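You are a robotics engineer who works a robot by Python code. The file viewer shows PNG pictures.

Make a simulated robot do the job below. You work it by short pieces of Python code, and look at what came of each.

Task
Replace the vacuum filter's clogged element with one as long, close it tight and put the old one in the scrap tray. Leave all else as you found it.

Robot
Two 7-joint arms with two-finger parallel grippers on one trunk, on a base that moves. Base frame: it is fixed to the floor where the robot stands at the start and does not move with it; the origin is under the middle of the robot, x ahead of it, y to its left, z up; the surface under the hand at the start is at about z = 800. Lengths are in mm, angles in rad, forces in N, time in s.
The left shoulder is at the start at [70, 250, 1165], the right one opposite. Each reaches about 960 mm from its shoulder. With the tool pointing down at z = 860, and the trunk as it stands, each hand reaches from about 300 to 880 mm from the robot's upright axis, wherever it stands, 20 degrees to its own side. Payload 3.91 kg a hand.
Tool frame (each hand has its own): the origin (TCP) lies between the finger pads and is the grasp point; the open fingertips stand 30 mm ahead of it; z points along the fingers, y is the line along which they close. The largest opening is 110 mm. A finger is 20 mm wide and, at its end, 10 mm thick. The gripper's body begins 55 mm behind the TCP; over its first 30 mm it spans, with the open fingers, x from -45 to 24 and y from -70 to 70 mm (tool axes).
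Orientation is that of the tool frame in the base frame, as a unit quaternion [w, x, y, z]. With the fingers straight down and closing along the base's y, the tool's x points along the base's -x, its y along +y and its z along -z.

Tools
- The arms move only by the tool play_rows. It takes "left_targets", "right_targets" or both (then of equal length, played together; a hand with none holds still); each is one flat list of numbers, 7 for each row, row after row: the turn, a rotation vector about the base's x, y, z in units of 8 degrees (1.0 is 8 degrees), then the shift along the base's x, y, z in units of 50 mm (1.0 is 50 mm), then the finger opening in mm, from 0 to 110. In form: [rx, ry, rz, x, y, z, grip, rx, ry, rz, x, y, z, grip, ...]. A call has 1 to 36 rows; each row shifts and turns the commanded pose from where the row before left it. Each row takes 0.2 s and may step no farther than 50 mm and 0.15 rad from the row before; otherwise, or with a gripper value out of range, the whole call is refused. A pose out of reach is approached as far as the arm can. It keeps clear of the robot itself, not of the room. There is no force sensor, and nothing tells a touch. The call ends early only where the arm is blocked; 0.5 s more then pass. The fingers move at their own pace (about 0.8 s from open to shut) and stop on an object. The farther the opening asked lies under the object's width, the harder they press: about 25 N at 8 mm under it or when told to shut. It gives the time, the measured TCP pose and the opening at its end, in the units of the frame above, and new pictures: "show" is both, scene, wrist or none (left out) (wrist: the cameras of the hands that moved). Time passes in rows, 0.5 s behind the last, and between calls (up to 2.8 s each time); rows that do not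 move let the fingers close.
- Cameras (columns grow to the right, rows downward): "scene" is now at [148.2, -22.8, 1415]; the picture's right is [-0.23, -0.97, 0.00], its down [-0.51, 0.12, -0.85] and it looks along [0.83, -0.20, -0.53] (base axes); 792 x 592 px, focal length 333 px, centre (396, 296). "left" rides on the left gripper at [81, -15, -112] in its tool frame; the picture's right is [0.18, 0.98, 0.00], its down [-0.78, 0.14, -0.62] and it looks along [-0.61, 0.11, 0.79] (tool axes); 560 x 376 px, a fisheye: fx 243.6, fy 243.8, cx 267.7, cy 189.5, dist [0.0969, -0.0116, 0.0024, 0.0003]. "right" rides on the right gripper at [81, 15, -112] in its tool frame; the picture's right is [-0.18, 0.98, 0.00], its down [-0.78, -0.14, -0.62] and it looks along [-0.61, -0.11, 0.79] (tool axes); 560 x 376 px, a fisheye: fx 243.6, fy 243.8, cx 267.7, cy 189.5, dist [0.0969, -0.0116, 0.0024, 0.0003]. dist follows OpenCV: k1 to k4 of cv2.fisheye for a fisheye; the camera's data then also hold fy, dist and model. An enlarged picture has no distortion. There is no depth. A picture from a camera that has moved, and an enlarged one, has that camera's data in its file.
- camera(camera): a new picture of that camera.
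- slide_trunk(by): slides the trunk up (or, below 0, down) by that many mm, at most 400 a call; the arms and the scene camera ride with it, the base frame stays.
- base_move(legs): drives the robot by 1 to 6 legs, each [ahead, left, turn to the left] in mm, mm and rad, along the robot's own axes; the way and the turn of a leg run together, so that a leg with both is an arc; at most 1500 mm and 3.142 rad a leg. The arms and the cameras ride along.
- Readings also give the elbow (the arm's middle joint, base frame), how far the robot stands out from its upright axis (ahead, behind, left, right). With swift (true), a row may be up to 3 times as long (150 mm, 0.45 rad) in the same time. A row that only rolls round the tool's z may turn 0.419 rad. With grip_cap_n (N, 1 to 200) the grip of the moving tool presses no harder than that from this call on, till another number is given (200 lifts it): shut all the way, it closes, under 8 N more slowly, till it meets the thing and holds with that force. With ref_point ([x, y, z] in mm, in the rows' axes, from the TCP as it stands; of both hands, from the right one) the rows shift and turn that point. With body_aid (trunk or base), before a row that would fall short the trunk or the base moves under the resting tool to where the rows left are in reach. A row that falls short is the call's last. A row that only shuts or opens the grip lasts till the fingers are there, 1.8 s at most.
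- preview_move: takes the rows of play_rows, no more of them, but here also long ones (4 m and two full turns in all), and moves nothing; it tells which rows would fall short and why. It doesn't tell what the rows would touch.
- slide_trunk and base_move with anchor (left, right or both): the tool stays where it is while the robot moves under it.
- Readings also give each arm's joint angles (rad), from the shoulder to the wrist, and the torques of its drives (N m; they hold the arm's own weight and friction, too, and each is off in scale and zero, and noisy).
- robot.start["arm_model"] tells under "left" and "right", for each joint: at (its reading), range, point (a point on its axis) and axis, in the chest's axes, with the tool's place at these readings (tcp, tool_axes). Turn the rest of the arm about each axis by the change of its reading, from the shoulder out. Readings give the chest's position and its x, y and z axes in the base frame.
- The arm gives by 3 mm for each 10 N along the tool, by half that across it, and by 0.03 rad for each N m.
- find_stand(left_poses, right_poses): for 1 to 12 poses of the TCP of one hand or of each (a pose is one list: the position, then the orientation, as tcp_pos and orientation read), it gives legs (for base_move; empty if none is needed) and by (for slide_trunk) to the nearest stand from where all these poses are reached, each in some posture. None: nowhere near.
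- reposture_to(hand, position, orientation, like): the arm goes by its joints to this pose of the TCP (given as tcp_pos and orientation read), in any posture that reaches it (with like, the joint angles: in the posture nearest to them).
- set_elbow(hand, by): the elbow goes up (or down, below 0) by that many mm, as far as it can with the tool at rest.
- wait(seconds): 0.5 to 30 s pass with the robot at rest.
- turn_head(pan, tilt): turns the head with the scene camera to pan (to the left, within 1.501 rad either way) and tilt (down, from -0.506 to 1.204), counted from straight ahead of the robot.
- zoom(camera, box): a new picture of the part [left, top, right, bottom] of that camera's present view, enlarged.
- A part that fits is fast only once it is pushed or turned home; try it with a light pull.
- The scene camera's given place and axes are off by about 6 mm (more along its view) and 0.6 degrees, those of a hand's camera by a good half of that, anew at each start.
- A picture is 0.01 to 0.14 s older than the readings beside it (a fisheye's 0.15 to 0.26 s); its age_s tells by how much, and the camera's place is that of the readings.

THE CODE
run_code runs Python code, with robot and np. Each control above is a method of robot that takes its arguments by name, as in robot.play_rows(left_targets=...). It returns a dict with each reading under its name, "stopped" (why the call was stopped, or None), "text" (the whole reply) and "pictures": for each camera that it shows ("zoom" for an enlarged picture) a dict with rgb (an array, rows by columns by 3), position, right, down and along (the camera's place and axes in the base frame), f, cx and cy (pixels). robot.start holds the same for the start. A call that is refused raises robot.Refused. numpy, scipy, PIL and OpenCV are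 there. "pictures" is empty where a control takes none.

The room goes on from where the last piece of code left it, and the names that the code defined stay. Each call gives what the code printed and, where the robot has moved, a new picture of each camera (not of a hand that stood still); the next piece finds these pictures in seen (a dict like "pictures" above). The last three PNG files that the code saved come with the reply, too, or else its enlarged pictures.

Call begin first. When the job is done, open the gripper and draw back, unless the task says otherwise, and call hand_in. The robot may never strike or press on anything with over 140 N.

Request:
begin()

```text
The code runs in /workdir/runs/start0.
time_s: 0.0
left_tcp_pos: [665.8, 210.1, 1054.6]
left_orientation: [-0.001, 0.0, 1.0, -0.001]
left_width: 109.9
left_joint angles: [1.566, 0.623, -1.346, 1.47, -1.6, 1.789, -2.299]
left_joint torques: [27.38, -2.32, 5.31, 0.51, 0.73, -0.14, 0.14]
left_elbow: [406.0, 467.9, 1167.1]
right_tcp_pos: [587.7, -367.3, 1055.0]
right_orientation: [-0.001, 0.0, 1.0, 0.0]
right_width: 110.0
right_joint angles: [1.227, 0.934, -0.869, 1.723, -1.726, 2.009, -2.461]
right_joint torques: [22.24, 3.59, 7.33, 0.9, 0.22, 0.02, -0.01]
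right_elbow: [310.5, -563.2, 1094.9]
trunk travel left (down, up): [-600.0, 340.0]
robot x, y, heading: [-2.7, -2.4, -0.001]
stands out: [721.0, 290.0, 548.0, 649.0]
chest position: [5.0, -0.6, 1163.2]
chest axes: [[1.0, 0.0, -0.0043], [0.0, 1.0, 0.0005], [0.0043, -0.0005, 1.0]]
head pan, tilt: [-0.236, 0.553]
at 0 s; pictures: scene, right, left
```

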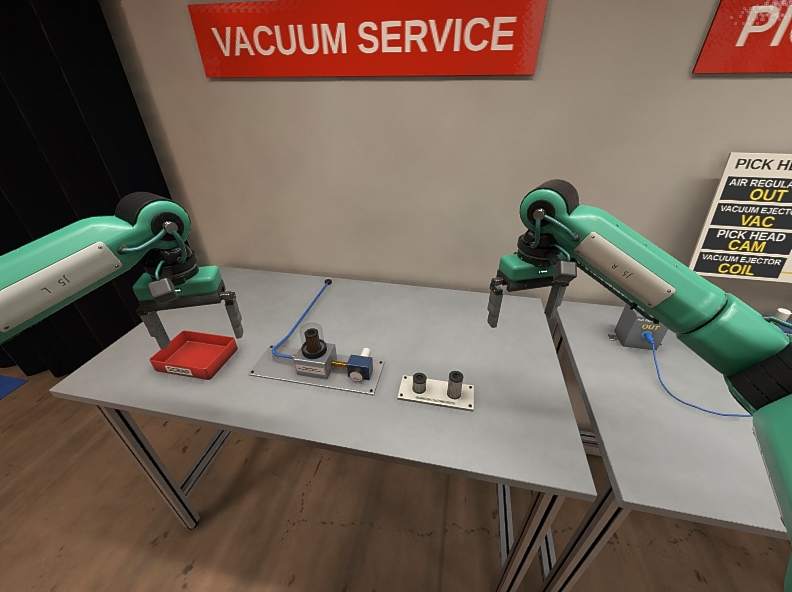

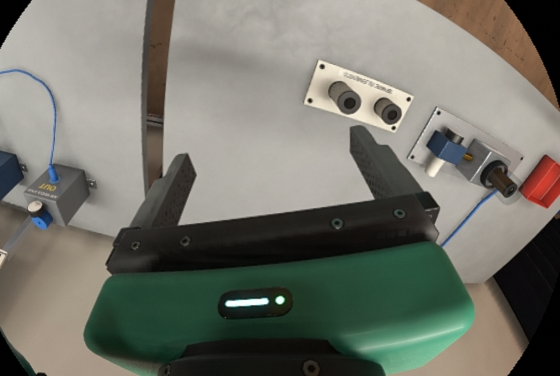

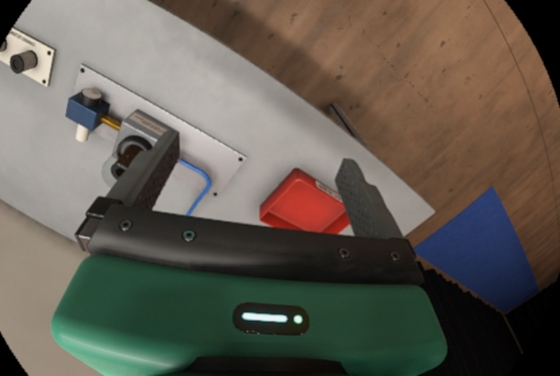

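```python
print(robot.start.keys())
for k,v in robot.start['pictures'].items():
    print(k,{a:b for a,b in v.items() if a!='rgb'})
print(robot.start['arm_model'])
r1=robot.zoom(camera='scene',box=[240,290,400,410])
r2=robot.zoom(camera='scene',box=[380,345,490,425])
r3=robot.zoom(camera='scene',box=[130,240,500,440])
print(r1['text'])
```

```text
dict_keys(['stopped', 'text', 'time_s', 'left_tcp_pos', 'left_orientation', 'left_width', 'left_joint angles', 'left_joint torques', 'left_elbow', 'right_tcp_pos', 'right_orientation', 'right_width', 'right_joint angles', 'right_joint torques', 'right_elbow', 'trunk travel left (down, up)', 'robot x, y, heading', 'stands out', 'chest position', 'chest axes', 'head pan, tilt', 'pictures', 'arm_model'])
scene {'position': array([ 148.2,  -22.8, 1415. ]), 'right': array([-2.326e-01, -9.726e-01,  5.000e-04]), 'down': array([-0.514 ,  0.1225, -0.849 ]), 'along': array([ 0.8256, -0.1978, -0.5284]), 'f': 333.4, 'cx': 396.0, 'cy': 296.0, 'age_s': 0.034}
right {'position': array([ 506.7, -352.9, 1167.6]), 'right': array([1.769e-01, 9.843e-01, 7.000e-04]), 'down': array([ 0.7757, -0.1399,  0.6155]), 'along': array([ 0.6059, -0.1084, -0.7882]), 'f': 243.6, 'cx': 267.7, 'cy': 189.5, 'fy': 243.8, 'dist': array([ 0.0969, -0.0116,  0.0024,  0.0003]), 'model': 'fisheye', 'age_s': 0.202}
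left {'position': array([ 586.9,  194. , 1166.5]), 'right': array([-1.776e-01,  9.841e-01,  5.000e-04]), 'down': array([0.7761, 0.1398, 0.615 ]), 'along': array([ 0.6051,  0.1096, -0.7886]), 'f': 243.6, 'cx': 267.7, 'cy': 189.5, 'fy': 243.8, 'dist': array([ 0.0969, -0.0116,  0.0024,  0.0003]), 'model': 'fisheye', 'age_s': 0.247}
{'left': {'at': [1.56573, 0.62238, -1.34547, 1.46992, -1.60029, 1.78949, -2.29808], 'range': [[-1.15192, 2.96706], [-0.40143, 2.56563], [-2.56563, 2.56563], [0.03491, 2.51327], [-2.86234, 2.86234], [-2.00713, 2.00713], [-3.00197, 3.00197]], 'point': [[65.0, 175.0, 0.5], [65.0, 250.6, 0.5], [162.5, 320.6, 0.4], [401.4, 468.0, 4.6], [493.1, 394.8, 30.4], [655.9, 211.4, 86.3], [656.3, 211.4, 31.3]], 'axis': [[0.0, -1.0, 0.0005], [0.0008, 0.0005, 1.0], [-0.8125, -0.583, 0.001], [0.1295, -0.182, -0.9747], [-0.6473, 0.7291, -0.2222], [0.747, 0.6648, 0.0054], [-0.0076, 0.0005, 1.0]], 'slides': [False, False, False, False, False, False, False], 'tcp': [657.4, 211.3, -103.7], 'tool_axes': [[-1.0, 0.0, -0.0076], [0.0, 1.0, -0.0005], [0.0076, -0.0005, -1.0]]}, 'right': {'at': [1.22732, 0.93323, -0.86952, 1.72212, -1.72631, 2.00887, -2.46022], 'range': [[-1.15192, 2.96706], [-0.40143, 2.56563], [-2.56563, 2.56563], [0.03491, 2.51327], [-2.86234, 2.86234], [-2.00713, 2.00713], [-3.00197, 3.00197]], 'point': [[65.0, -173.8, 0.7], [65.0, -249.4, 0.7], [132.4, -345.8, -23.0], [305.4, -561.7, -70.2], [401.8, -508.6, -22.1], [577.9, -365.0, 85.9], [578.3, -365.0, 30.9]], 'axis': [[0.0, -1.0, 0.0005], [-0.3327, -0.0005, -0.943], [0.5613, -0.8036, -0.1976], [-0.2347, -0.3836, 0.8932], [0.6999, 0.5709, 0.4291], [-0.6301, 0.7765, -0.0055], [0.0077, -0.0008, -1.0]], 'slides': [False, False, False, False, False, False, False], 'tcp': [579.3, -365.2, -104.1], 'tool_axes':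 [[-1.0, -0.0003, -0.0077], [-0.0003, 1.0, -0.0008], [0.0077, -0.0008, -1.0]]}}
4.93 times; it has an f, cx and cy of its own
at 0 s; pictures: 002_zoom.png, 003_zoom.png, 004_zoom.png
```

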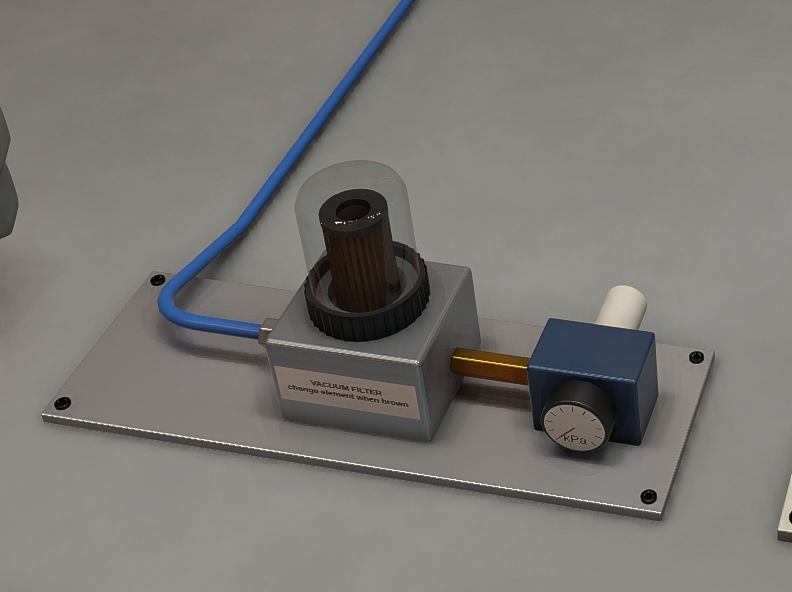

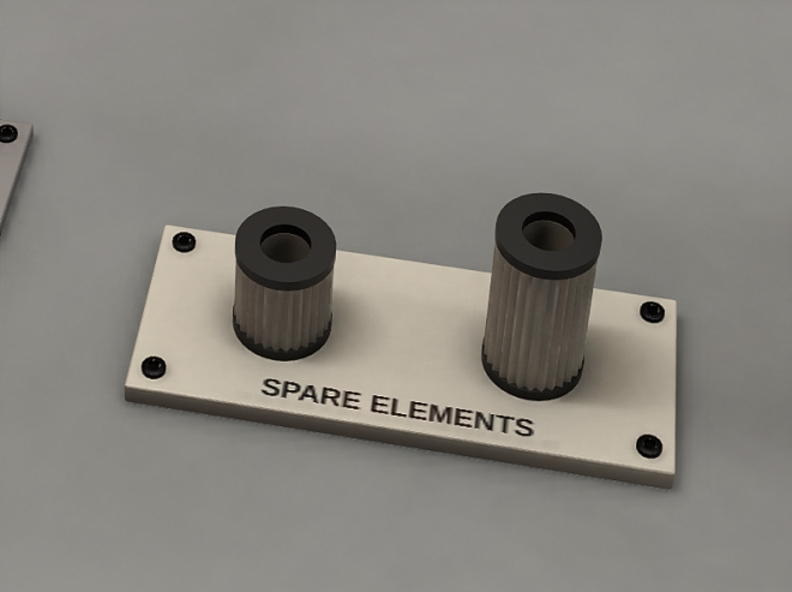

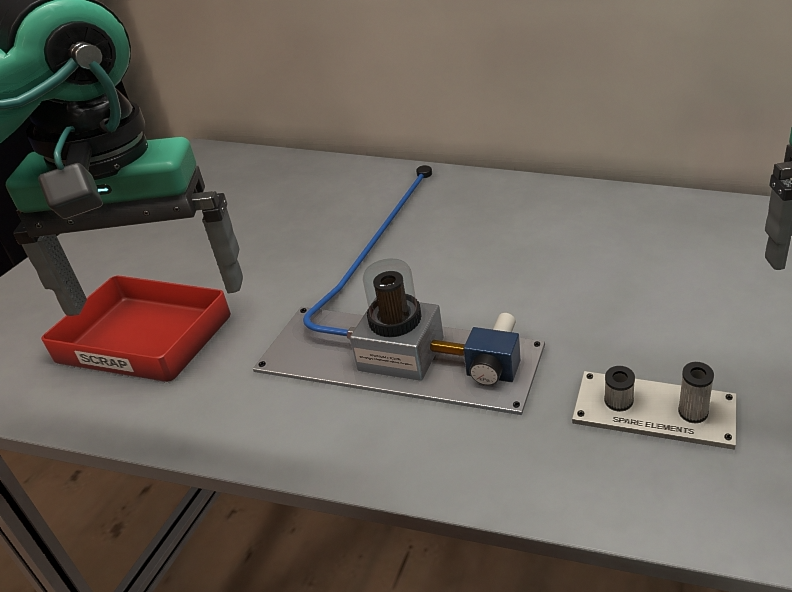

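```python
import cv2
from PIL import Image
from scipy.spatial.transform import Rotation as Rot
np.set_printoptions(precision=2,suppress=True,linewidth=150)
def ray(p,u,v):
    if p.get('model')=='fisheye':
        K=np.array([[p['f'],0,p['cx']],[0,p['fy'],p['cy']],[0,0,1.]])
        x,y=cv2.fisheye.undistortPoints(np.array([[[u,v]]],float),K,np.array(p['dist'],float))[0,0]
    else:
        x=(u-p['cx'])/p['f']; y=(v-p['cy'])/p.get('fy',p['f'])
    d=np.array(p['along'])+x*np.array(p['right'])+y*np.array(p['down'])
    return np.array(p['position'],float),d/np.linalg.norm(d)
def onz(p,u,v,z):
    o,d=ray(p,u,v); return o+d*(z-o[2])/d[2]
def tri(obs):
    A=np.zeros((3,3));b=np.zeros(3);rs=[]
    for p,u,v in obs:
        o,d=ray(p,u,v);M=np.eye(3)-np.outer(d,d);A+=M;b+=M@o;rs.append((o,M))
    X=np.linalg.solve(A,b)
    return X,[round(float(np.linalg.norm(M@(X-o))),2) for o,M in rs]
def proj(p,X):
    X=np.atleast_2d(X)-np.array(p['position'])
    c=np.stack([X@np.array(p['right']),X@np.array(p['down']),X@np.array(p['along'])],1)
    if p.get('model')=='fisheye':
        r=np.hypot(c[:,0],c[:,1]);th=np.arctan2(r,c[:,2]);k=p['dist']
        td=th*(1+k[0]*th**2+k[1]*th**4+k[2]*th**6+k[3]*th**8)
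        return np.stack([p['cx']+p['f']*td*c[:,0]/r,p['cy']+p['fy']*td*c[:,1]/r],1)
    return np.stack([p['cx']+p['f']*c[:,0]/c[:,2],p['cy']+p.get('fy',p['f'])*c[:,1]/c[:,2]],1)
Z1=r1['pictures']['zoom'];Z2=r2['pictures']['zoom'];Z3=r3['pictures']['zoom']
S0=robot.start['pictures']
print({a:b for a,b in Z1.items() if a!='rgb'})
a=robot.zoom(camera='right',box=[290,40,430,150])['pictures']['zoom']
b=robot.zoom(camera='right',box=[400,95,540,215])['pictures']['zoom']
c=robot.zoom(camera='left',box=[50,50,260,220])['pictures']['zoom']
ZR1,ZR2,ZL1=a,b,c
for n,(u,v) in dict(pFL=(43,415),pFR=(662,513),pBR=(714,352),pBL=(153,271)).items(): print(n,onz(Z1,u,v,805))
for n,(u,v) in dict(short=(283,338),long=(534,372)).items(): print(n,onz(Z2,u,v,806))
```

```text
{'position': array([ 148.2,  -22.8, 1415. ]), 'right': array([-0.23, -0.97,  0.  ]), 'down': array([-0.51,  0.12, -0.85]), 'along': array([ 0.83, -0.2 , -0.53]), 'f': 1644.7, 'cx': 770.9, 'cy': 29.6, 'age_s': 0.034}
pFL [825.72 196.32 805.  ]
pFR [689.17 -99.17 805.  ]
pBR [ 791.6  -145.83  805.  ]
pBL [930.35 150.5  805.  ]
short [ 672.77 -205.49  806.  ]
long [ 640.12 -280.56  806.  ]
at 0 s; pictures: 005_zoom.png, 006_zoom.png, 007_zoom.png
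```

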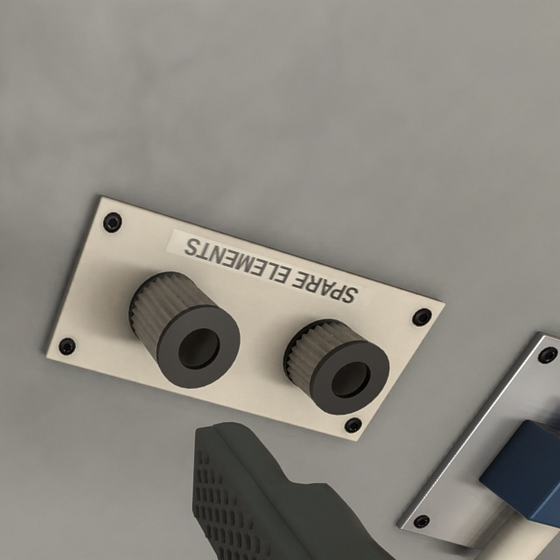

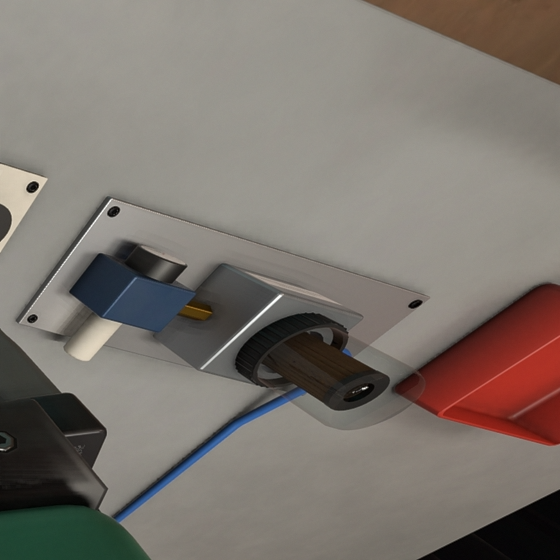

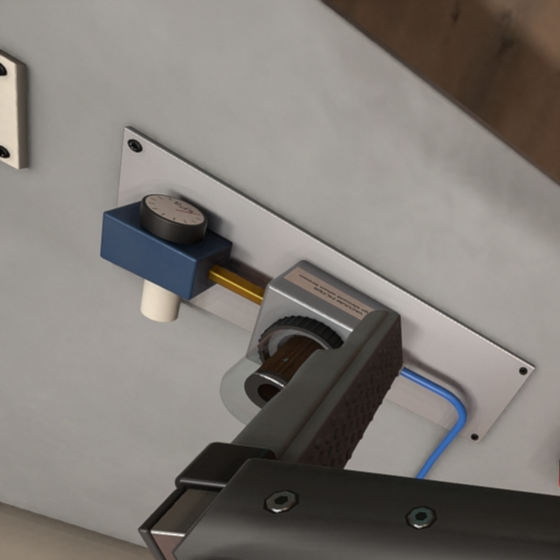

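```python
print('plate screw FR',tri([(Z1,648,496),(ZR2,113,211),(ZL1,134,146)]))
print('plate screw FL',tri([(Z1,62,403),(ZR2,416,303),(ZL1,523,370)]))
print('plate screw BR',tri([(Z1,696,357),(ZR2,32,318)]))
print('plate screw BL',tri([(Z1,157,280),(ZL1,474,437)]))
print('old top',tri([(Z1,353,209),(ZR2,360,391),(ZL1,267,389)]))
print('short top',tri([(Z2,285,243),(ZR1,351,379)]))
print('long top',tri([(Z2,548,230),(ZR1,199,348)]))
print('sp FL',tri([(Z2,153,367),(ZR1,421,317)]))
print('sp FR',tri([(Z2,649,446),(ZR1,112,222)]))
print('sp BR',tri([(Z2,652,311),(ZR1,67,346)]))
print('sp BL',tri([(Z2,183,241),(ZR1,353,425)]))
print('block top FR',tri([(Z1,418,362),(ZR2,280,293)]))
for n,(u,v) in dict(a=(42,340),b=(168,358),c=(228,291),d=(116,276)).items(): print(n,onz(Z3,u,v,835))
for n,(u,v) in dict(a=(50,389),b=(596,495),c=(540,297),d=(225,267)).items(): print('table',n,onz(S0['scene'],u,v,800))
```

```text
plate screw FR (array([677.41, -88.95, 816.05]), [10.71, 8.5, 5.1])
plate screw FL (array([801.63, 183.13, 817.43]), [11.46, 9.55, 3.97])
plate screw BR (array([ 750.95, -132.75,  830.04]), [9.24, 9.24])
plate screw BL (array([881.96, 144.3 , 828.66]), [7.51, 7.51])
old top (array([780.09,  28.19, 925.69]), [12.79, 8.69, 4.82])
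short top (array([ 647.56, -200.42,  867.8 ]), [6.91, 6.91])
long top (array([ 613.04, -269.72,  893.34]), [5.49, 5.49])
sp FL (array([ 640.79, -157.18,  831.63]), [6.82, 6.82])
sp FR (array([ 575.46, -290.61,  839.71]), [3.4, 3.4])
sp BR (array([ 619.09, -311.19,  844.45]), [4.25, 4.25])
sp BL (array([ 686.31, -178.97,  834.12]), [7.65, 7.65])
block top FR (array([730.66,   2.29, 873.88]), [9.6, 9.6])
a [899.53 432.99 835.  ]
b [833.25 282.49 835.  ]
c [945.54 235.62 835.  ]
d [1012.98  384.14  835.  ]
table a [889.99 656.44 800.  ]
table b [ 373.6  -443.63  800.  ]
table c [ 986.69 -738.36  800.  ]
table d [1486.37  369.87  800.  ]
at 0 s; pictures: none, as the robot has not moved
```

```python
def save(p,name):
    Image.fromarray(np.asarray(p['rgb']).astype(np.uint8)).save(name)
r=robot.turn_head(pan=0.7,tilt=1.0); save(r['pictures']['scene'],'a.png')
r=robot.turn_head(pan=-0.7,tilt=0.45); save(r['pictures']['scene'],'b.png')
r=robot.turn_head(pan=0.0,tilt=1.2)
print(r['text'])
```

```text
time_s: 5.0
left_tcp_pos: [666.1, 209.7, 1054.7]
left_orientation: [-0.001, 0.0, 1.0, 0.0]
left_width: 109.9
left_joint angles: [1.566, 0.621, -1.346, 1.468, -1.6, 1.791, -2.299]
left_joint torques: [27.34, -2.62, 6.02, 0.59, 0.6, -0.13, 0.05]
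left_elbow: [407.5, 467.8, 1166.4]
right_tcp_pos: [587.9, -367.6, 1054.9]
right_orientation: [-0.001, 0.0, 1.0, 0.0]
right_width: 110.0
right_joint angles: [1.227, 0.934, -0.869, 1.721, -1.726, 2.009, -2.461]
right_joint torques: [22.74, 4.31, 7.32, 1.04, 0.19, -0.03, 0.06]
right_elbow: [310.5, -563.2, 1094.9]
trunk travel left (down, up): [-600.0, 340.0]
robot x, y, heading: [-2.7, -2.4, -0.001]
stands out: [722.0, 290.0, 547.0, 649.0]
chest position: [5.0, -0.6, 1163.2]
chest axes: [[1.0, 0.0, -0.0043], [0.0, 1.0, 0.0005], [0.0043, -0.0005, 1.0]]
head pan, tilt: [0.0, 1.199]
at 5 s; pictures: scene, a.png, b.png
```

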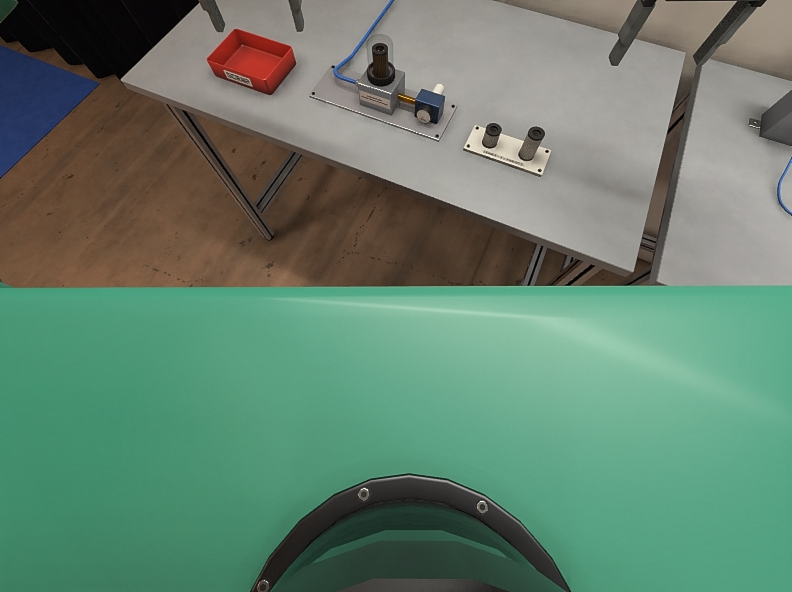

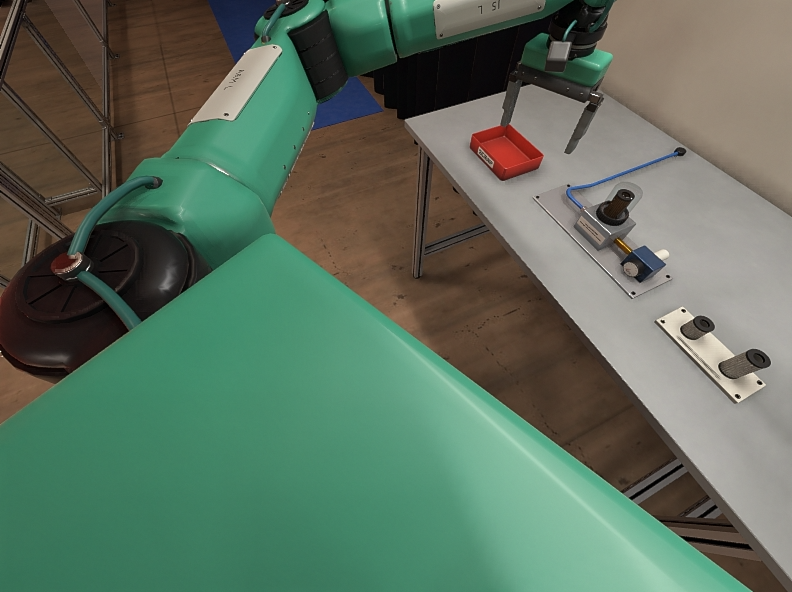

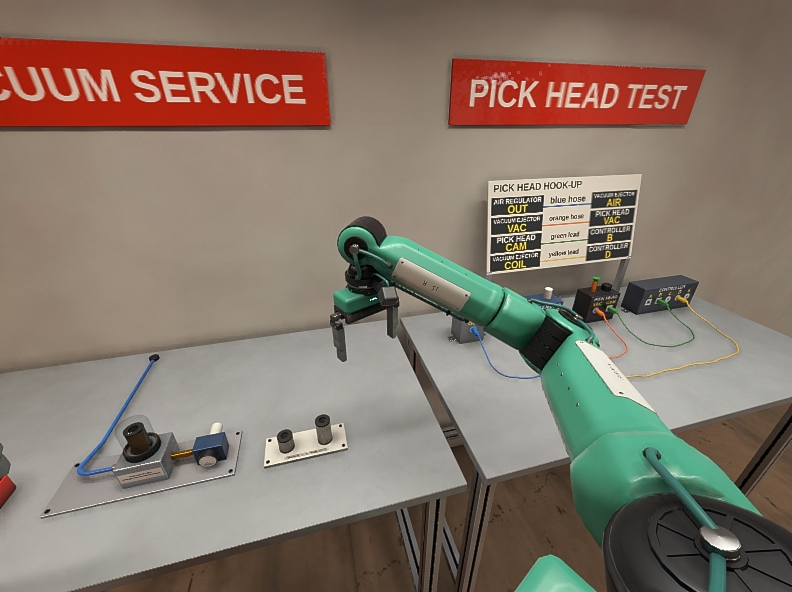

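```python
robot.turn_head(pan=0.0,tilt=0.75)
r=robot.base_move(legs=[[0,0,-0.43],[90,320,0]])
print(r['text'])
```

```text
time_s: 10.2
left_tcp_pos: [907.3, 174.8, 1055.9]
left_orientation: [-0.001, 0.208, 0.978, 0.0]
left_width: 109.9
left_joint angles: [1.566, 0.621, -1.346, 1.468, -1.6, 1.791, -2.299]
left_joint torques: [26.22, -2.62, 5.35, 0.31, 0.79, -0.14, 0.03]
left_elbow: [773.4, 514.1, 1167.6]
right_tcp_pos: [601.0, -320.2, 1053.6]
right_orientation: [0.0, 0.209, 0.978, 0.0]
right_width: 110.0
right_joint angles: [1.227, 0.934, -0.869, 1.721, -1.726, 2.009, -2.461]
right_joint torques: [22.81, 3.78, 7.77, 0.85, 0.09, 0.0, 0.03]
right_elbow: [265.4, -386.4, 1093.1]
trunk travel left (down, up): [-600.0, 340.0]
robot x, y, heading: [212.4, 253.9, -0.424]
stands out: [722.0, 290.0, 548.0, 648.0]
chest position: [218.0, 253.3, 1163.8]
chest axes: [[0.9129, -0.4082, -0.0044], [0.4082, 0.9129, 0.0001], [0.004, -0.0019, 1.0]]
head pan, tilt: [0.0, 0.749]
at 10 s; pictures: scene, right, left
```

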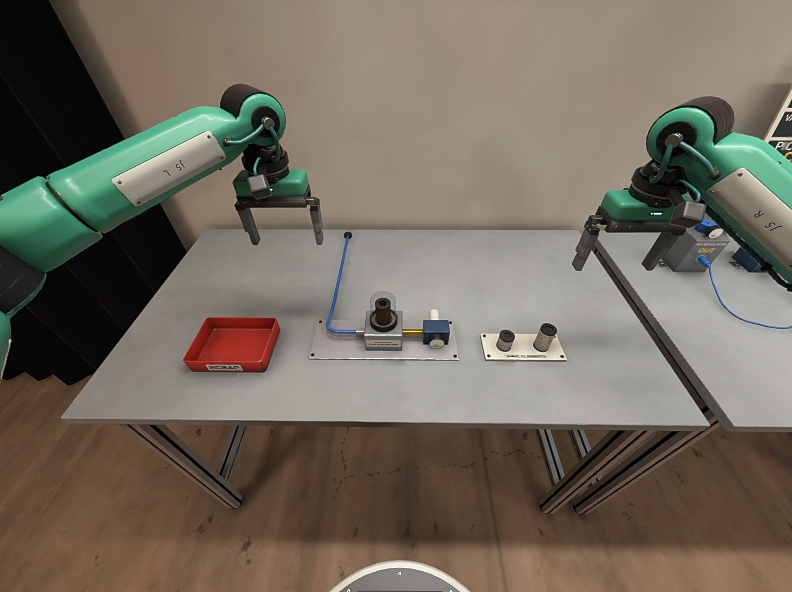

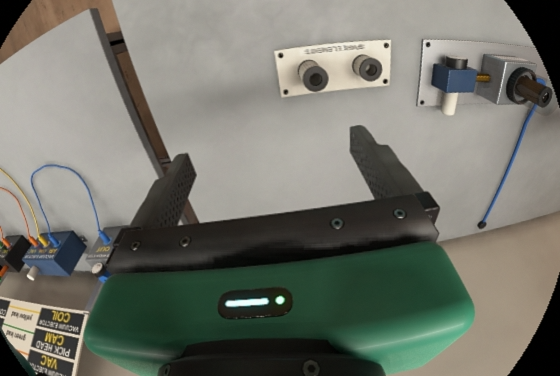

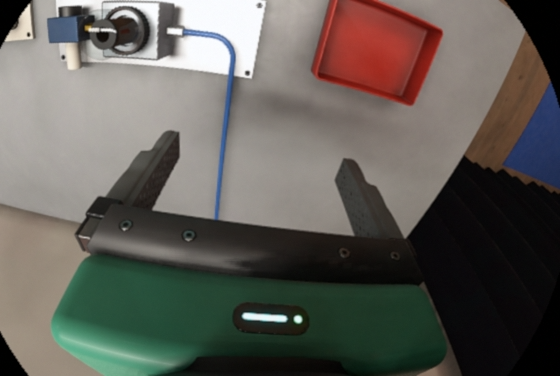

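```python
ST={'r':r}
H=-0.424
A=np.array([np.cos(H),np.sin(H),0]);L=np.array([-np.sin(H),np.cos(H),0]);U=np.array([0,0,1.])
R0=Rot.from_matrix(np.diag([-1.,1,-1]))
def Rd(psi): return Rot.from_rotvec([0,0,psi])*R0
def pose(h,r=None):
    r=r or ST['r'];q=r[h+'_orientation']
    return np.array(r[h+'_tcp_pos'],float),Rot.from_quat([q[1],q[2],q[3],q[0]])
def yaw(R):
    m=(R*R0.inv()).as_matrix();return np.arctan2(m[1,0],m[0,0])
GR={'left':110,'right':110}
def rep(h,r=None):
    r=r or ST['r'];p,R=pose(h,r)
    print(h,'t',r['time_s'],'p',p,'yaw %.3f'%yaw(R),'z',np.round(R.as_matrix()[:,2]*1000),'w',r[h+'_width'],'q',r[h+'_joint angles'],'tq',r[h+'_joint torques'],'STOP' if r['stopped'] else '',r['stopped'] or '')
def mkrows(dp,rv,grip,step=40,astep=0.13,n=None):
    dp=np.array(dp,float);rv=np.array(rv,float)
    n=n or max(1,int(np.ceil(np.linalg.norm(dp)/step)),int(np.ceil(np.linalg.norm(rv)/astep)))
    return [list(np.degrees(rv/n)/8)+list(dp/n/50)+[grip] for _ in range(n)]
def play(h,rows,show=None,**kw):
    for i in range(0,len(rows),36):
        ch=rows[i:i+36]
        a={h+'_targets':[float(x) for row in ch for x in row]}
        if show and i+36>=len(rows): a['show']=show
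        r=robot.play_rows(**a,**kw);ST['r']=r;GR[h]=ch[-1][6]
        if r['stopped']: print('STOPPED',r['stopped']);break
    return r
def rel(h,dp=(0,0,0),rv=(0,0,0),grip=None,step=40,astep=0.13,n=None,**kw):
    return play(h,mkrows(dp,rv,GR[h] if grip is None else grip,step,astep,n),**kw)
def goto(h,p,R=None,grip=None,step=40,astep=0.13,**kw):
    p0,Rc=pose(h);rv=(R*Rc.inv()).as_rotvec() if R is not None else np.zeros(3)
    return rel(h,np.array(p)-p0,rv,grip,step,astep,**kw)
def prev(h,p,R=None):
    p0,Rc=pose(h);rv=(R*Rc.inv()).as_rotvec() if R is not None else np.zeros(3)
    rows=mkrows(np.array(p)-p0,rv,GR[h])
    print(robot.preview_move(**{h+'_targets':[float(x) for row in rows for x in row]})['text'])
def cam(c): return robot.camera(camera=c)['pictures'][c]
def zoomat(c,X,half=50,p=None):
    p=p or cam(c);u,v=proj(p,X)[0];Hh,W=p['rgb'].shape[:2]
    hx=half*(4/3 if c=='scene' else 1)
    u=np.clip(u,hx,W-hx);v=np.clip(v,half,Hh-half)
    return robot.zoom(camera=c,box=[int(u-hx),int(v-half),int(u+hx),int(v+half)])['pictures']['zoom']
S1=dict(seen)
F=np.array([780,30,900.])
Z4=zoomat('scene',F,50)
r=goto('left',F*[1,1,0]+[0,0,1040]-A*30,Rd(H));rep('left')
ZL2=zoomat('left',F,60)
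```

```text
left t 12.4 p [ 752.2   42.3 1039.9] yaw -0.419 z [   -2.     2. -1000.] w 109.9 q [1.543, 0.351, -1.361, 1.639, -1.585, 1.772, -1.859] tq [25.87, -1.42, 5.98, 0.99, 0.74, -0.25, 0.06]
at 12 s; pictures: scene, left, 016_zoom.png, 019_zoom.png
```

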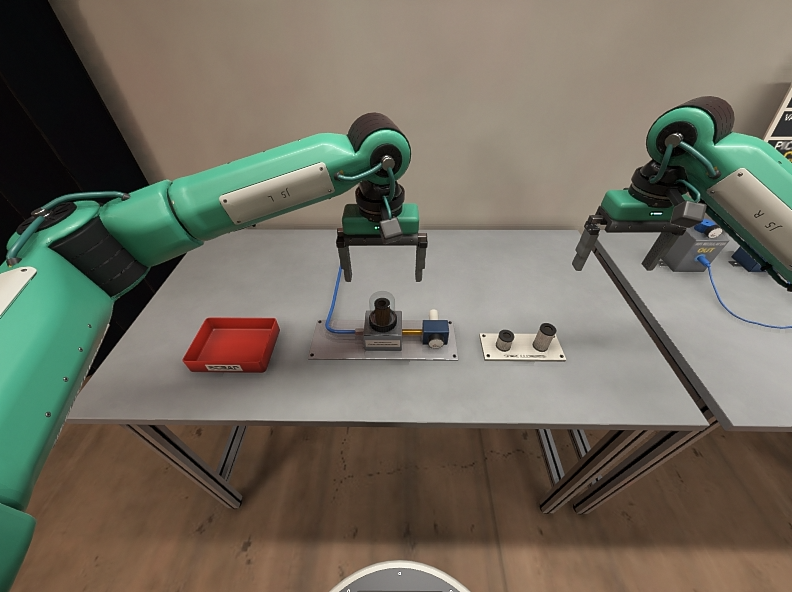

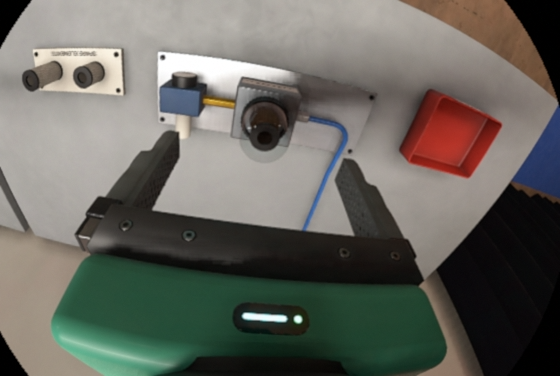

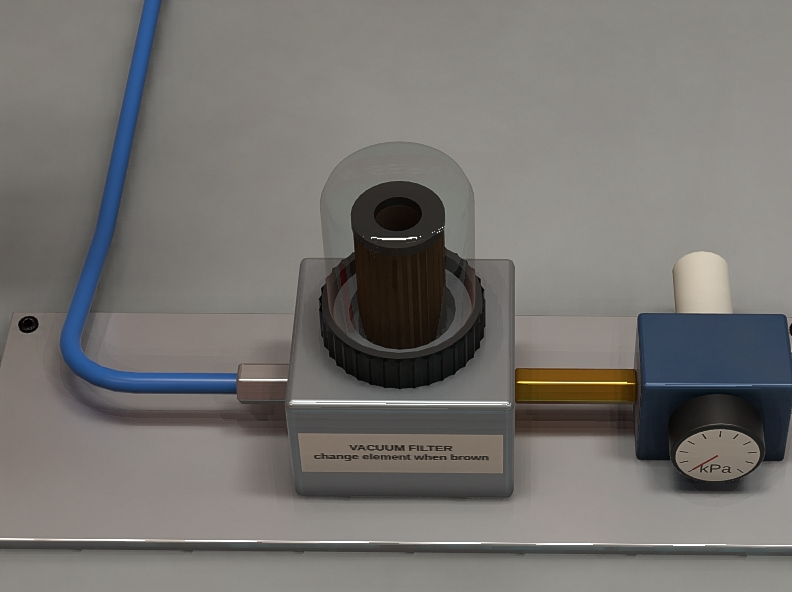

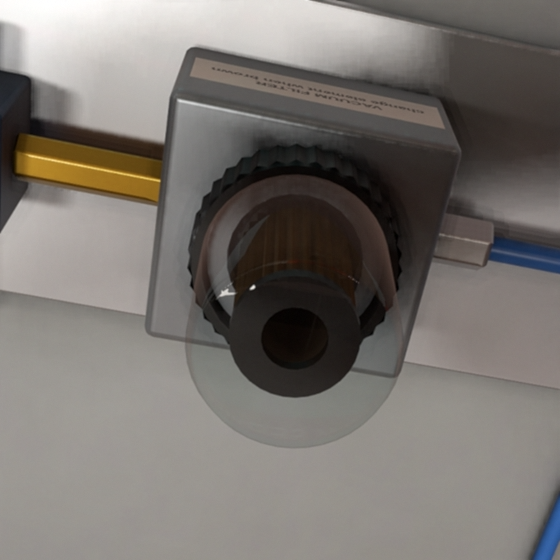

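```python
V={}
def snap(name,h,X,half=60):
    z=zoomat(h,X,half);p,R=pose(h);V[name]=dict(z=z,p=p,R=R,h=h,full=cam(h));save(z,name+'.png');return z
V['l0']=dict(z=ZL2,p=pose('left')[0],R=pose('left')[1],h='left',full=seen['left'])
print(tri([(ZL2,294,338),(Z4,398,213)]))
r=goto('left',[780,30,1030],Rd(H-1.0));rep('left')
snap('l1','left',F,65)
```

```text
(array([763.17,  36.33, 958.97]), [0.49, 0.49])
left t 14.9 p [ 779.8   31.5 1029.9] yaw -1.428 z [   -3.    -3. -1000.] w 109.9 q [1.543, 0.332, -1.384, 1.543, -1.604, 1.745, -2.943] tq [27.84, -2.56, 5.16, 1.4, 0.54, -0.09, 0.17]
at 15 s; pictures: scene, left, l1.png
```

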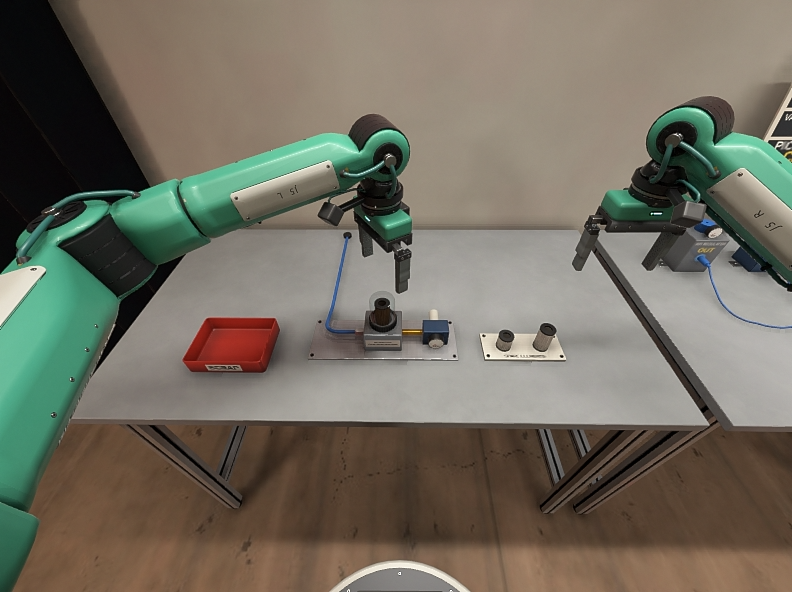

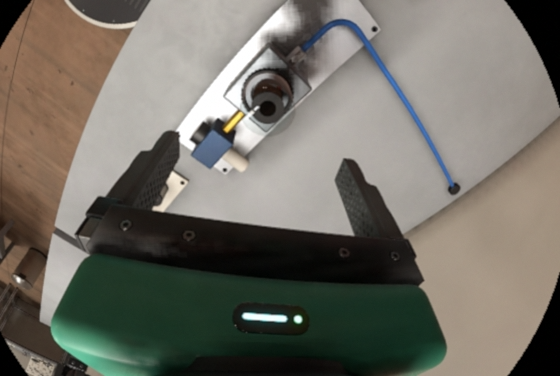

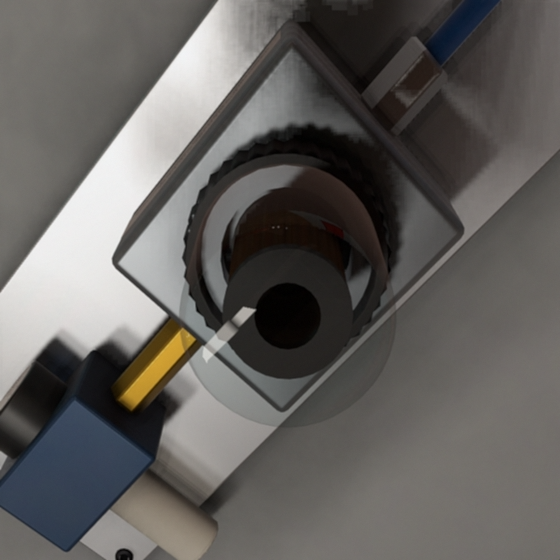

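```python
F=np.array([763,36,930.])
r=goto('left',np.array([763,36,1050])+L*0,Rd(H+1.4));rep('left')
snap('l2','left',F,65)
r=goto('left',np.array([763,36,1050]),Rd(H+2.8));rep('left')
snap('l3','left',F,65)
r=goto('left',np.array([763,36,1050])-A*90,Rd(H));rep('left')
snap('l4','left',F,65)
```

```text
left t 19.1 p [ 762.1   34.8 1051.1] yaw 0.974 z [   -3.     1. -1000.] w 109.9 q [1.606, 0.34, -1.415, 1.585, -1.536, 1.737, -0.496] tq [27.13, -1.73, 6.24, -0.44, 0.59, -0.25, 0.08]  
left t 21.6 p [ 763.3   35.9 1049.8] yaw 2.377 z [    0.     6. -1000.] w 109.9 q [1.613, 0.344, -1.429, 1.587, -1.529, 1.73, 0.908] tq [27.29, -2.82, 5.88, -0.55, 0.8, 0.0, 0.07]  
left t 26.5 p [ 682.4   75.  1050.3] yaw -0.436 z [    5.     3. -1000.] w 109.9 q [1.614, 0.405, -1.414, 1.876, -1.485, 1.728, -1.672] tq [25.27, -3.01, 6.46, -0.61, 0.78, -0.07, 0.07]
at 27 s; pictures: scene, left, l2.png, l3.png, l4.png
```

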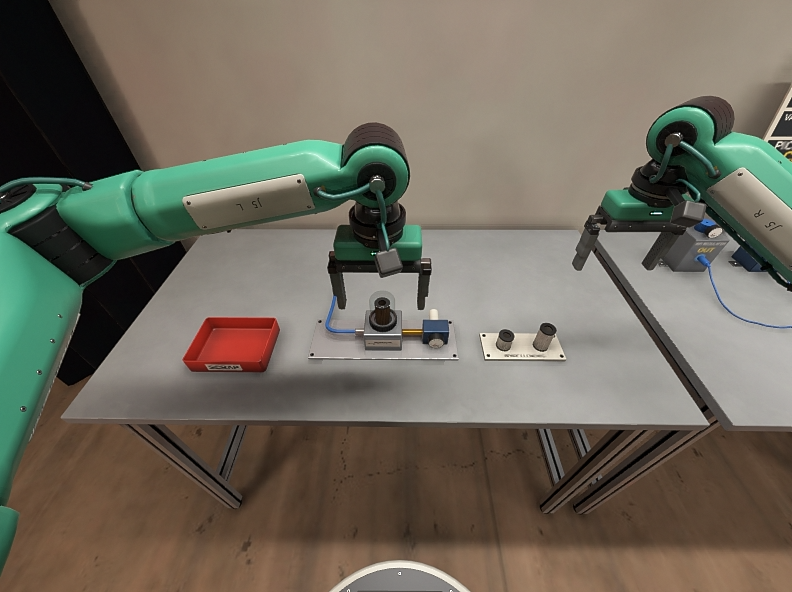

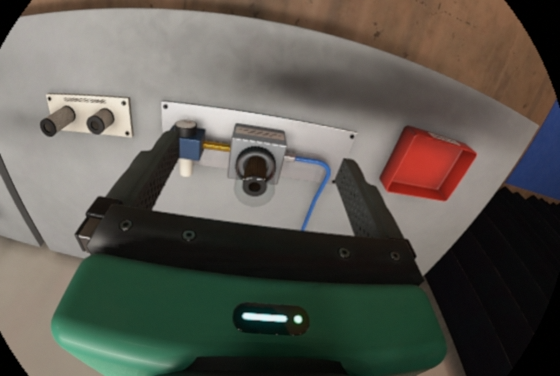

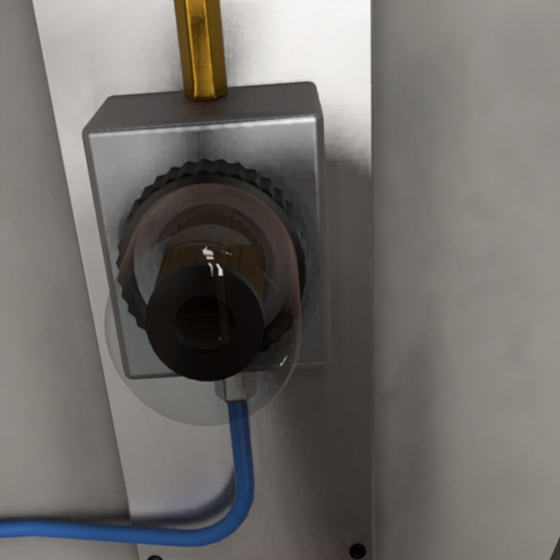

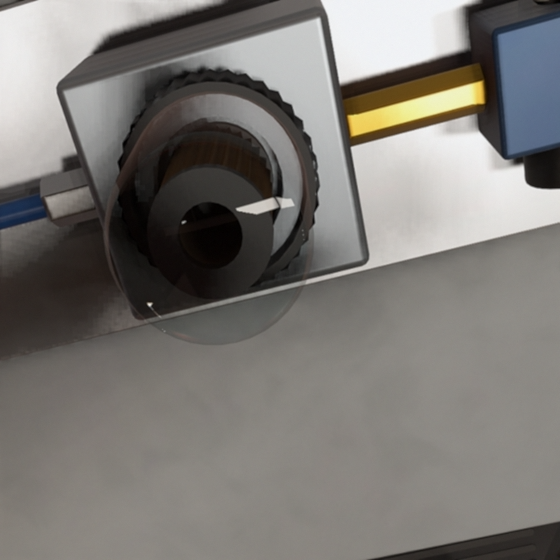

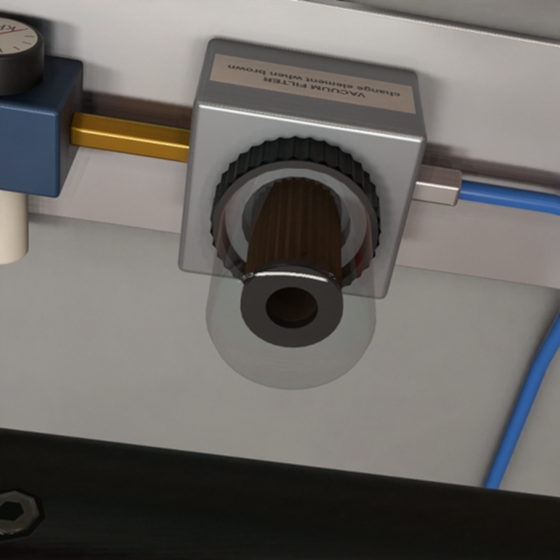

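```python
from scipy.optimize import least_squares
obs={'top':{'l0':(294,338),'l1':(288,315),'l2':(204,322),'l3':(210,235),'l4':(292,307)},
'FR':{'l0':(175,97),'l1':(116,261),'l2':(319,116),'l3':(366,262),'l4':(197,102)},
'FL':{'l0':(459,152),'l1':(291,38),'l2':(328,364),'l3':(136,320),'l4':(424,142)},
'BR':{'l0':(149,333),'l1':(283,409),'l2':(86,132),'l3':(323,13),'l4':(181,269)},
'BL':{'l0':(399,375),'l1':(462,233),'l2':(124,377),'l3':(61,91),'l4':(385,296)}}
for k,o in obs.items(): print(k,tri([(V[n]['z'],*uv) for n,uv in o.items()]))
def corr(p,R,c):
    # c: camera shift (tool axes, mm), rotation (tool axes, rad)
    q=dict(p);dR=Rot.from_rotvec(R.apply(c[3:6]))
    q['position']=np.array(p['position'])+R.apply(c[:3])
    for k in('right','down','along'): q[k]=dR.apply(p[k])
    return q
def bundle(obs,c0=np.zeros(6),wt=1.0):
    ks=list(obs);X0=[tri([(V[n][('full' if len(uv)>2 else 'z')],*uv[:2]) for n,uv in obs[k].items()])[0] for k in ks]
    def res(x):
        out=[]
        for i,k in enumerate(ks):
            X=x[6+3*i:9+3*i]
            for n,uv in obs[k].items():
                o,d=ray(corr(V[n]['full' if len(uv)>2 else 'z'],V[n]['R'],x[:6]),*uv[:2]);e=X-o;out+=list((e-d*(e@d))/0.5)
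        return np.r_[out,x[:3]/3*wt,x[3:6]/0.006*wt]
    s=least_squares(res,np.r_[c0,np.ravel(X0)],x_scale=np.r_[[1]*3,[.003]*3,[1]*(3*len(ks))])
    print('cam',s.x[:3],np.degrees(s.x[3:6]),'rms',np.sqrt(np.mean(s.fun[:-6]**2))*0.5)
    out={k:s.x[6+3*i:9+3*i] for i,k in enumerate(ks)}
    for k in out: print(k,out[k])
    return s.x[:6],out
CL,P=bundle(obs)
print(np.mean([P[k] for k in('FR','FL','BR','BL')],0))
for n in V:
    z=V[n]['z'];print(n,V[n]['R'].inv().apply(z['position']-V[n]['p']),z['f'],z['cx'],z['cy'],z['age_s'])
```

```text
top (array([782.2 ,  35.48, 920.32]), [3.71, 2.47, 3.36, 8.12, 4.49])
FR (array([736.46,  13.63, 858.56]), [3.15, 3.52, 4.61, 6.4, 3.82])
FL (array([765.08,  83.34, 866.79]), [2.67, 1.56, 2.43, 6.67, 3.63])
BR (array([798.62, -12.56, 862.07]), [5.18, 4.34, 5.95, 9.99, 6.15])
BL (array([825.89,  56.99, 869.02]), [4.11, 1.76, 4.15, 9.56, 6.22])
cam [ 7.82  0.11 -0.75] [-0.62 -1.07 -0.94] rms 0.9997602100421518
top [783.01  37.69 916.74]
FR [736.63  14.86 856.24]
FL [764.34  86.37 865.15]
BR [800.43 -10.84 860.06]
BL [826.91  60.55 867.31]
[782.08  37.74 862.19]
l0 [  80.57  -14.69 -112.63] 1049.3 307.2 561.9 0.245
l1 [  79.48  -13.41 -111.47] 921.4 287.5 629.9 0.229
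l2 [  81.44  -15.93 -112.28] 933.4 282.7 611.7 0.248
l3 [  80.42  -16.17 -112.95] 928.8 274.2 619.1 0.249
l4 [  79.86  -16.27 -112.12] 1003.5 345.1 317.7 0.234
at 27 s; pictures: none, as the robot has not moved
```

```python
scr0={'pFR':(165,106),'pFL':(352,136),'pBL':(334,182),'sFR':(50,97),'sFL':(125,101),'sBL':(128,131)}
SP={}
for k,uv in scr0.items(): SP[k]=onz(corr(V['l4']['full'],V['l4']['R'],CL),*uv,812);print(k,SP[k])
SP['pBR']=SP['pFR']+SP['pBL']-SP['pFL'];SP['sBR']=SP['sFR']+SP['sBL']-SP['sFL']
ims=[]
for n in V:
    im=cv2.resize(np.asarray(V[n]['full']['rgb']).astype(np.uint8),None,fx=1.5,fy=1.5)
    for k,X in SP.items():
        u,v=proj(corr(V[n]['full'],V[n]['R'],CL),X)[0]
        cv2.circle(im,(int(u*1.5),int(v*1.5)),9,(0,255,0),1)
    ims.append(im)
Image.fromarray(np.vstack([np.hstack(ims[:2]),np.hstack(ims[2:4])])).save('m.png')
```

```text
pFR [676.63 -80.06 812.  ]
pFL [799.11 194.46 812.  ]
pBL [888.06 157.17 812.  ]
sFR [ 585.73 -279.74  812.  ]
sFL [ 647.25 -140.82  812.  ]
sBL [ 695.37 -163.53  812.  ]
at 27 s; pictures: m.png
```

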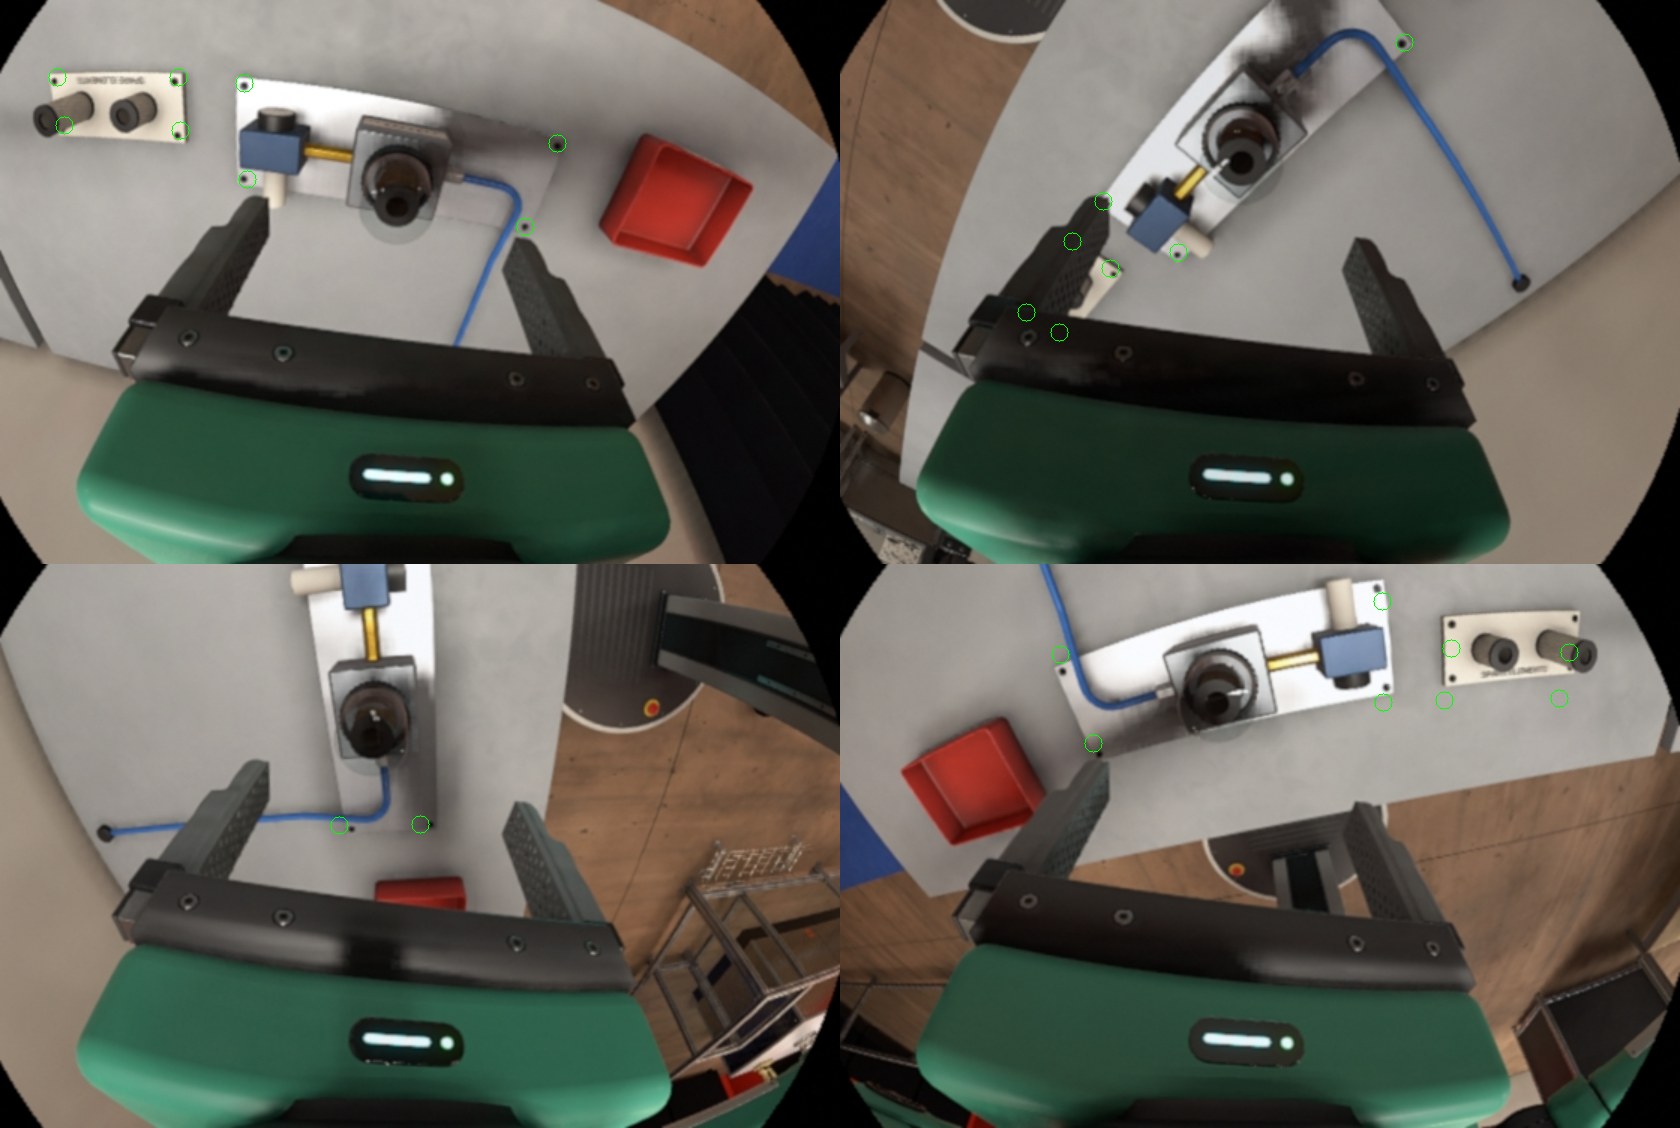

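```python
def blob(p,u,v,rad=4):
    g=np.asarray(p['rgb']).astype(float).mean(2)
    for it in range(3):
        u0,v0=int(round(u)),int(round(v));w=g[v0-rad:v0+rad+1,u0-rad:u0+rad+1]
        bg=np.median(w);m=np.clip((bg+w.min())/2+0.15*(bg-w.min())-w,0,None)
        yy,xx=np.mgrid[-rad:rad+1,-rad:rad+1];m=m*(xx**2+yy**2<=rad**2)
        u=u0+(m*xx).sum()/m.sum();v=v0+(m*yy).sum()/m.sum()
    return u,v
raw={'l0':dict(sFR=(54,81),sFL=(175,81),sBL=(178,135),pFR=(244,86),pBR=(244,179),pFL=(557,146),pBL=(525,227)),
'l1':dict(pBL=(1402-840,43),pBR=(1177-840,255),sBL=(1113-840,273)),
'l2':dict(pBL=(351,829-564),pFL=(431,824-564)),
'l3':dict(pBL=(1062-840,671-564),pFL=(1098-840,753-564),pBR=(1377-840,588-564),pFR=(1386-840,687-564),sBL=(1451-840,624-564),sFL=(1452-840,678-564),sBR=(1575-840,618-564)),
'l4':{k:(u*1.5,v*1.5) for k,(u,v) in scr0.items()}}
ob2={}
for n,o in raw.items():
    for k,(u,v) in o.items():
        b=blob(V[n]['full'],u/1.5,v/1.5,3);ob2.setdefault(k,{})[n]=(b[0]+.5,b[1]+.5,1)
        if np.hypot(b[0]-u/1.5,b[1]-v/1.5)>1.5: print(n,k,b,u/1.5,v/1.5)
ob2={k:o for k,o in ob2.items() if len(o)>1}
for k,o in ob2.items(): print(k,list(o),tri([(V[n]['full'],*uv[:2]) for n,uv in o.items()]))
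c,P2=bundle(ob2)
c,P2=bundle({**ob2,**obs})
for n in V:
    f=V[n]['full'];Ri=V[n]['R'].inv();print(n,Ri.apply(f['position']-V[n]['p']),Ri.apply(f['along'])*100,Ri.apply(f['right'])*100)
```

```text
l4 sFR (np.float64(49.044843049327355), np.float64(98.28669656203289)) 50.0 97.0
l4 sFL (np.float64(123.48823934652101), np.float64(102.66883180789293)) 125.0 101.0
l4 sBL (np.float64(126.86030547451519), np.float64(132.93238373090784)) 128.0 131.0
sFR ['l0', 'l4'] (array([ 580.84, -291.85,  809.2 ]), [1.13, 1.13])
sFL ['l0', 'l3', 'l4'] (array([ 647.98, -165.64,  782.04]), [5.21, 6.88, 2.9])
sBL ['l0', 'l1', 'l3', 'l4'] (array([ 697.94, -183.64,  791.04]), [4.2, 9.39, 13.61, 2.72])
pFR ['l0', 'l3', 'l4'] (array([678.6 , -91.45, 790.41]), [3.88, 6.55, 3.02])
pBR ['l0', 'l1', 'l3'] (array([ 765.53, -125.25,  799.07]), [6.63, 8.07, 13.62])
pFL ['l0', 'l2', 'l3', 'l4'] (array([792.73, 183.12, 829.4 ]), [3.83, 2.28, 6.84, 3.72])
pBL ['l0', 'l1', 'l2', 'l3', 'l4'] (array([872.82, 147.81, 833.68]), [5.56, 1.82, 0.11, 10.16, 6.91])
cam [ 3.03 -2.04 -1.18] [-1.69 -0.96  1.62] rms 1.8796017655752344
sFR [ 576.5  -283.95  801.38]
sFL [ 645.19 -152.7   797.17]
sBL [ 694.41 -175.33  801.  ]
pFR [676.65 -82.47 805.75]
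pBR [ 762.11 -120.25  811.92]
pFL [793.97 178.63 846.58]
pBL [871.66 142.14 850.43]
cam [ 8.65 -0.54 -1.79] [-1.16 -1.72  0.11] rms 1.6028047158188001
sFR [ 584.87 -283.93  809.49]
sFL [ 650.26 -157.2   795.63]
sBL [ 700.43 -177.2   803.11]
pFR [680.02 -85.34 804.13]
pBR [ 766.66 -121.06  812.48]
pFL [790.24 182.28 844.45]
pBL [870.31 147.46 848.21]
top [782.53  37.02 923.74]
FR [736.63  15.87 865.74]
FL [765.02  85.12 874.78]
BR [798.46 -10.45 869.88]
BL [825.6   58.67 877.34]
l0 [  80.57  -14.69 -112.63] [-60.61  10.89  78.78] [17.7  98.43 -0.01]
l1 [  79.48  -13.41 -111.47] [-60.42  11.18  78.89] [17.94 98.38 -0.21]
l2 [  81.44  -15.93 -112.28] [-60.66  11.11  78.72] [17.9  98.39 -0.1 ]
l3 [  80.42  -16.17 -112.95] [-60.6   11.22  78.75] [18.14 98.35 -0.04]
l4 [  79.86  -16.27 -112.12] [-60.39  11.17  78.92] [18.11 98.35 -0.08]
at 27 s; pictures: none, as the robot has not moved
```

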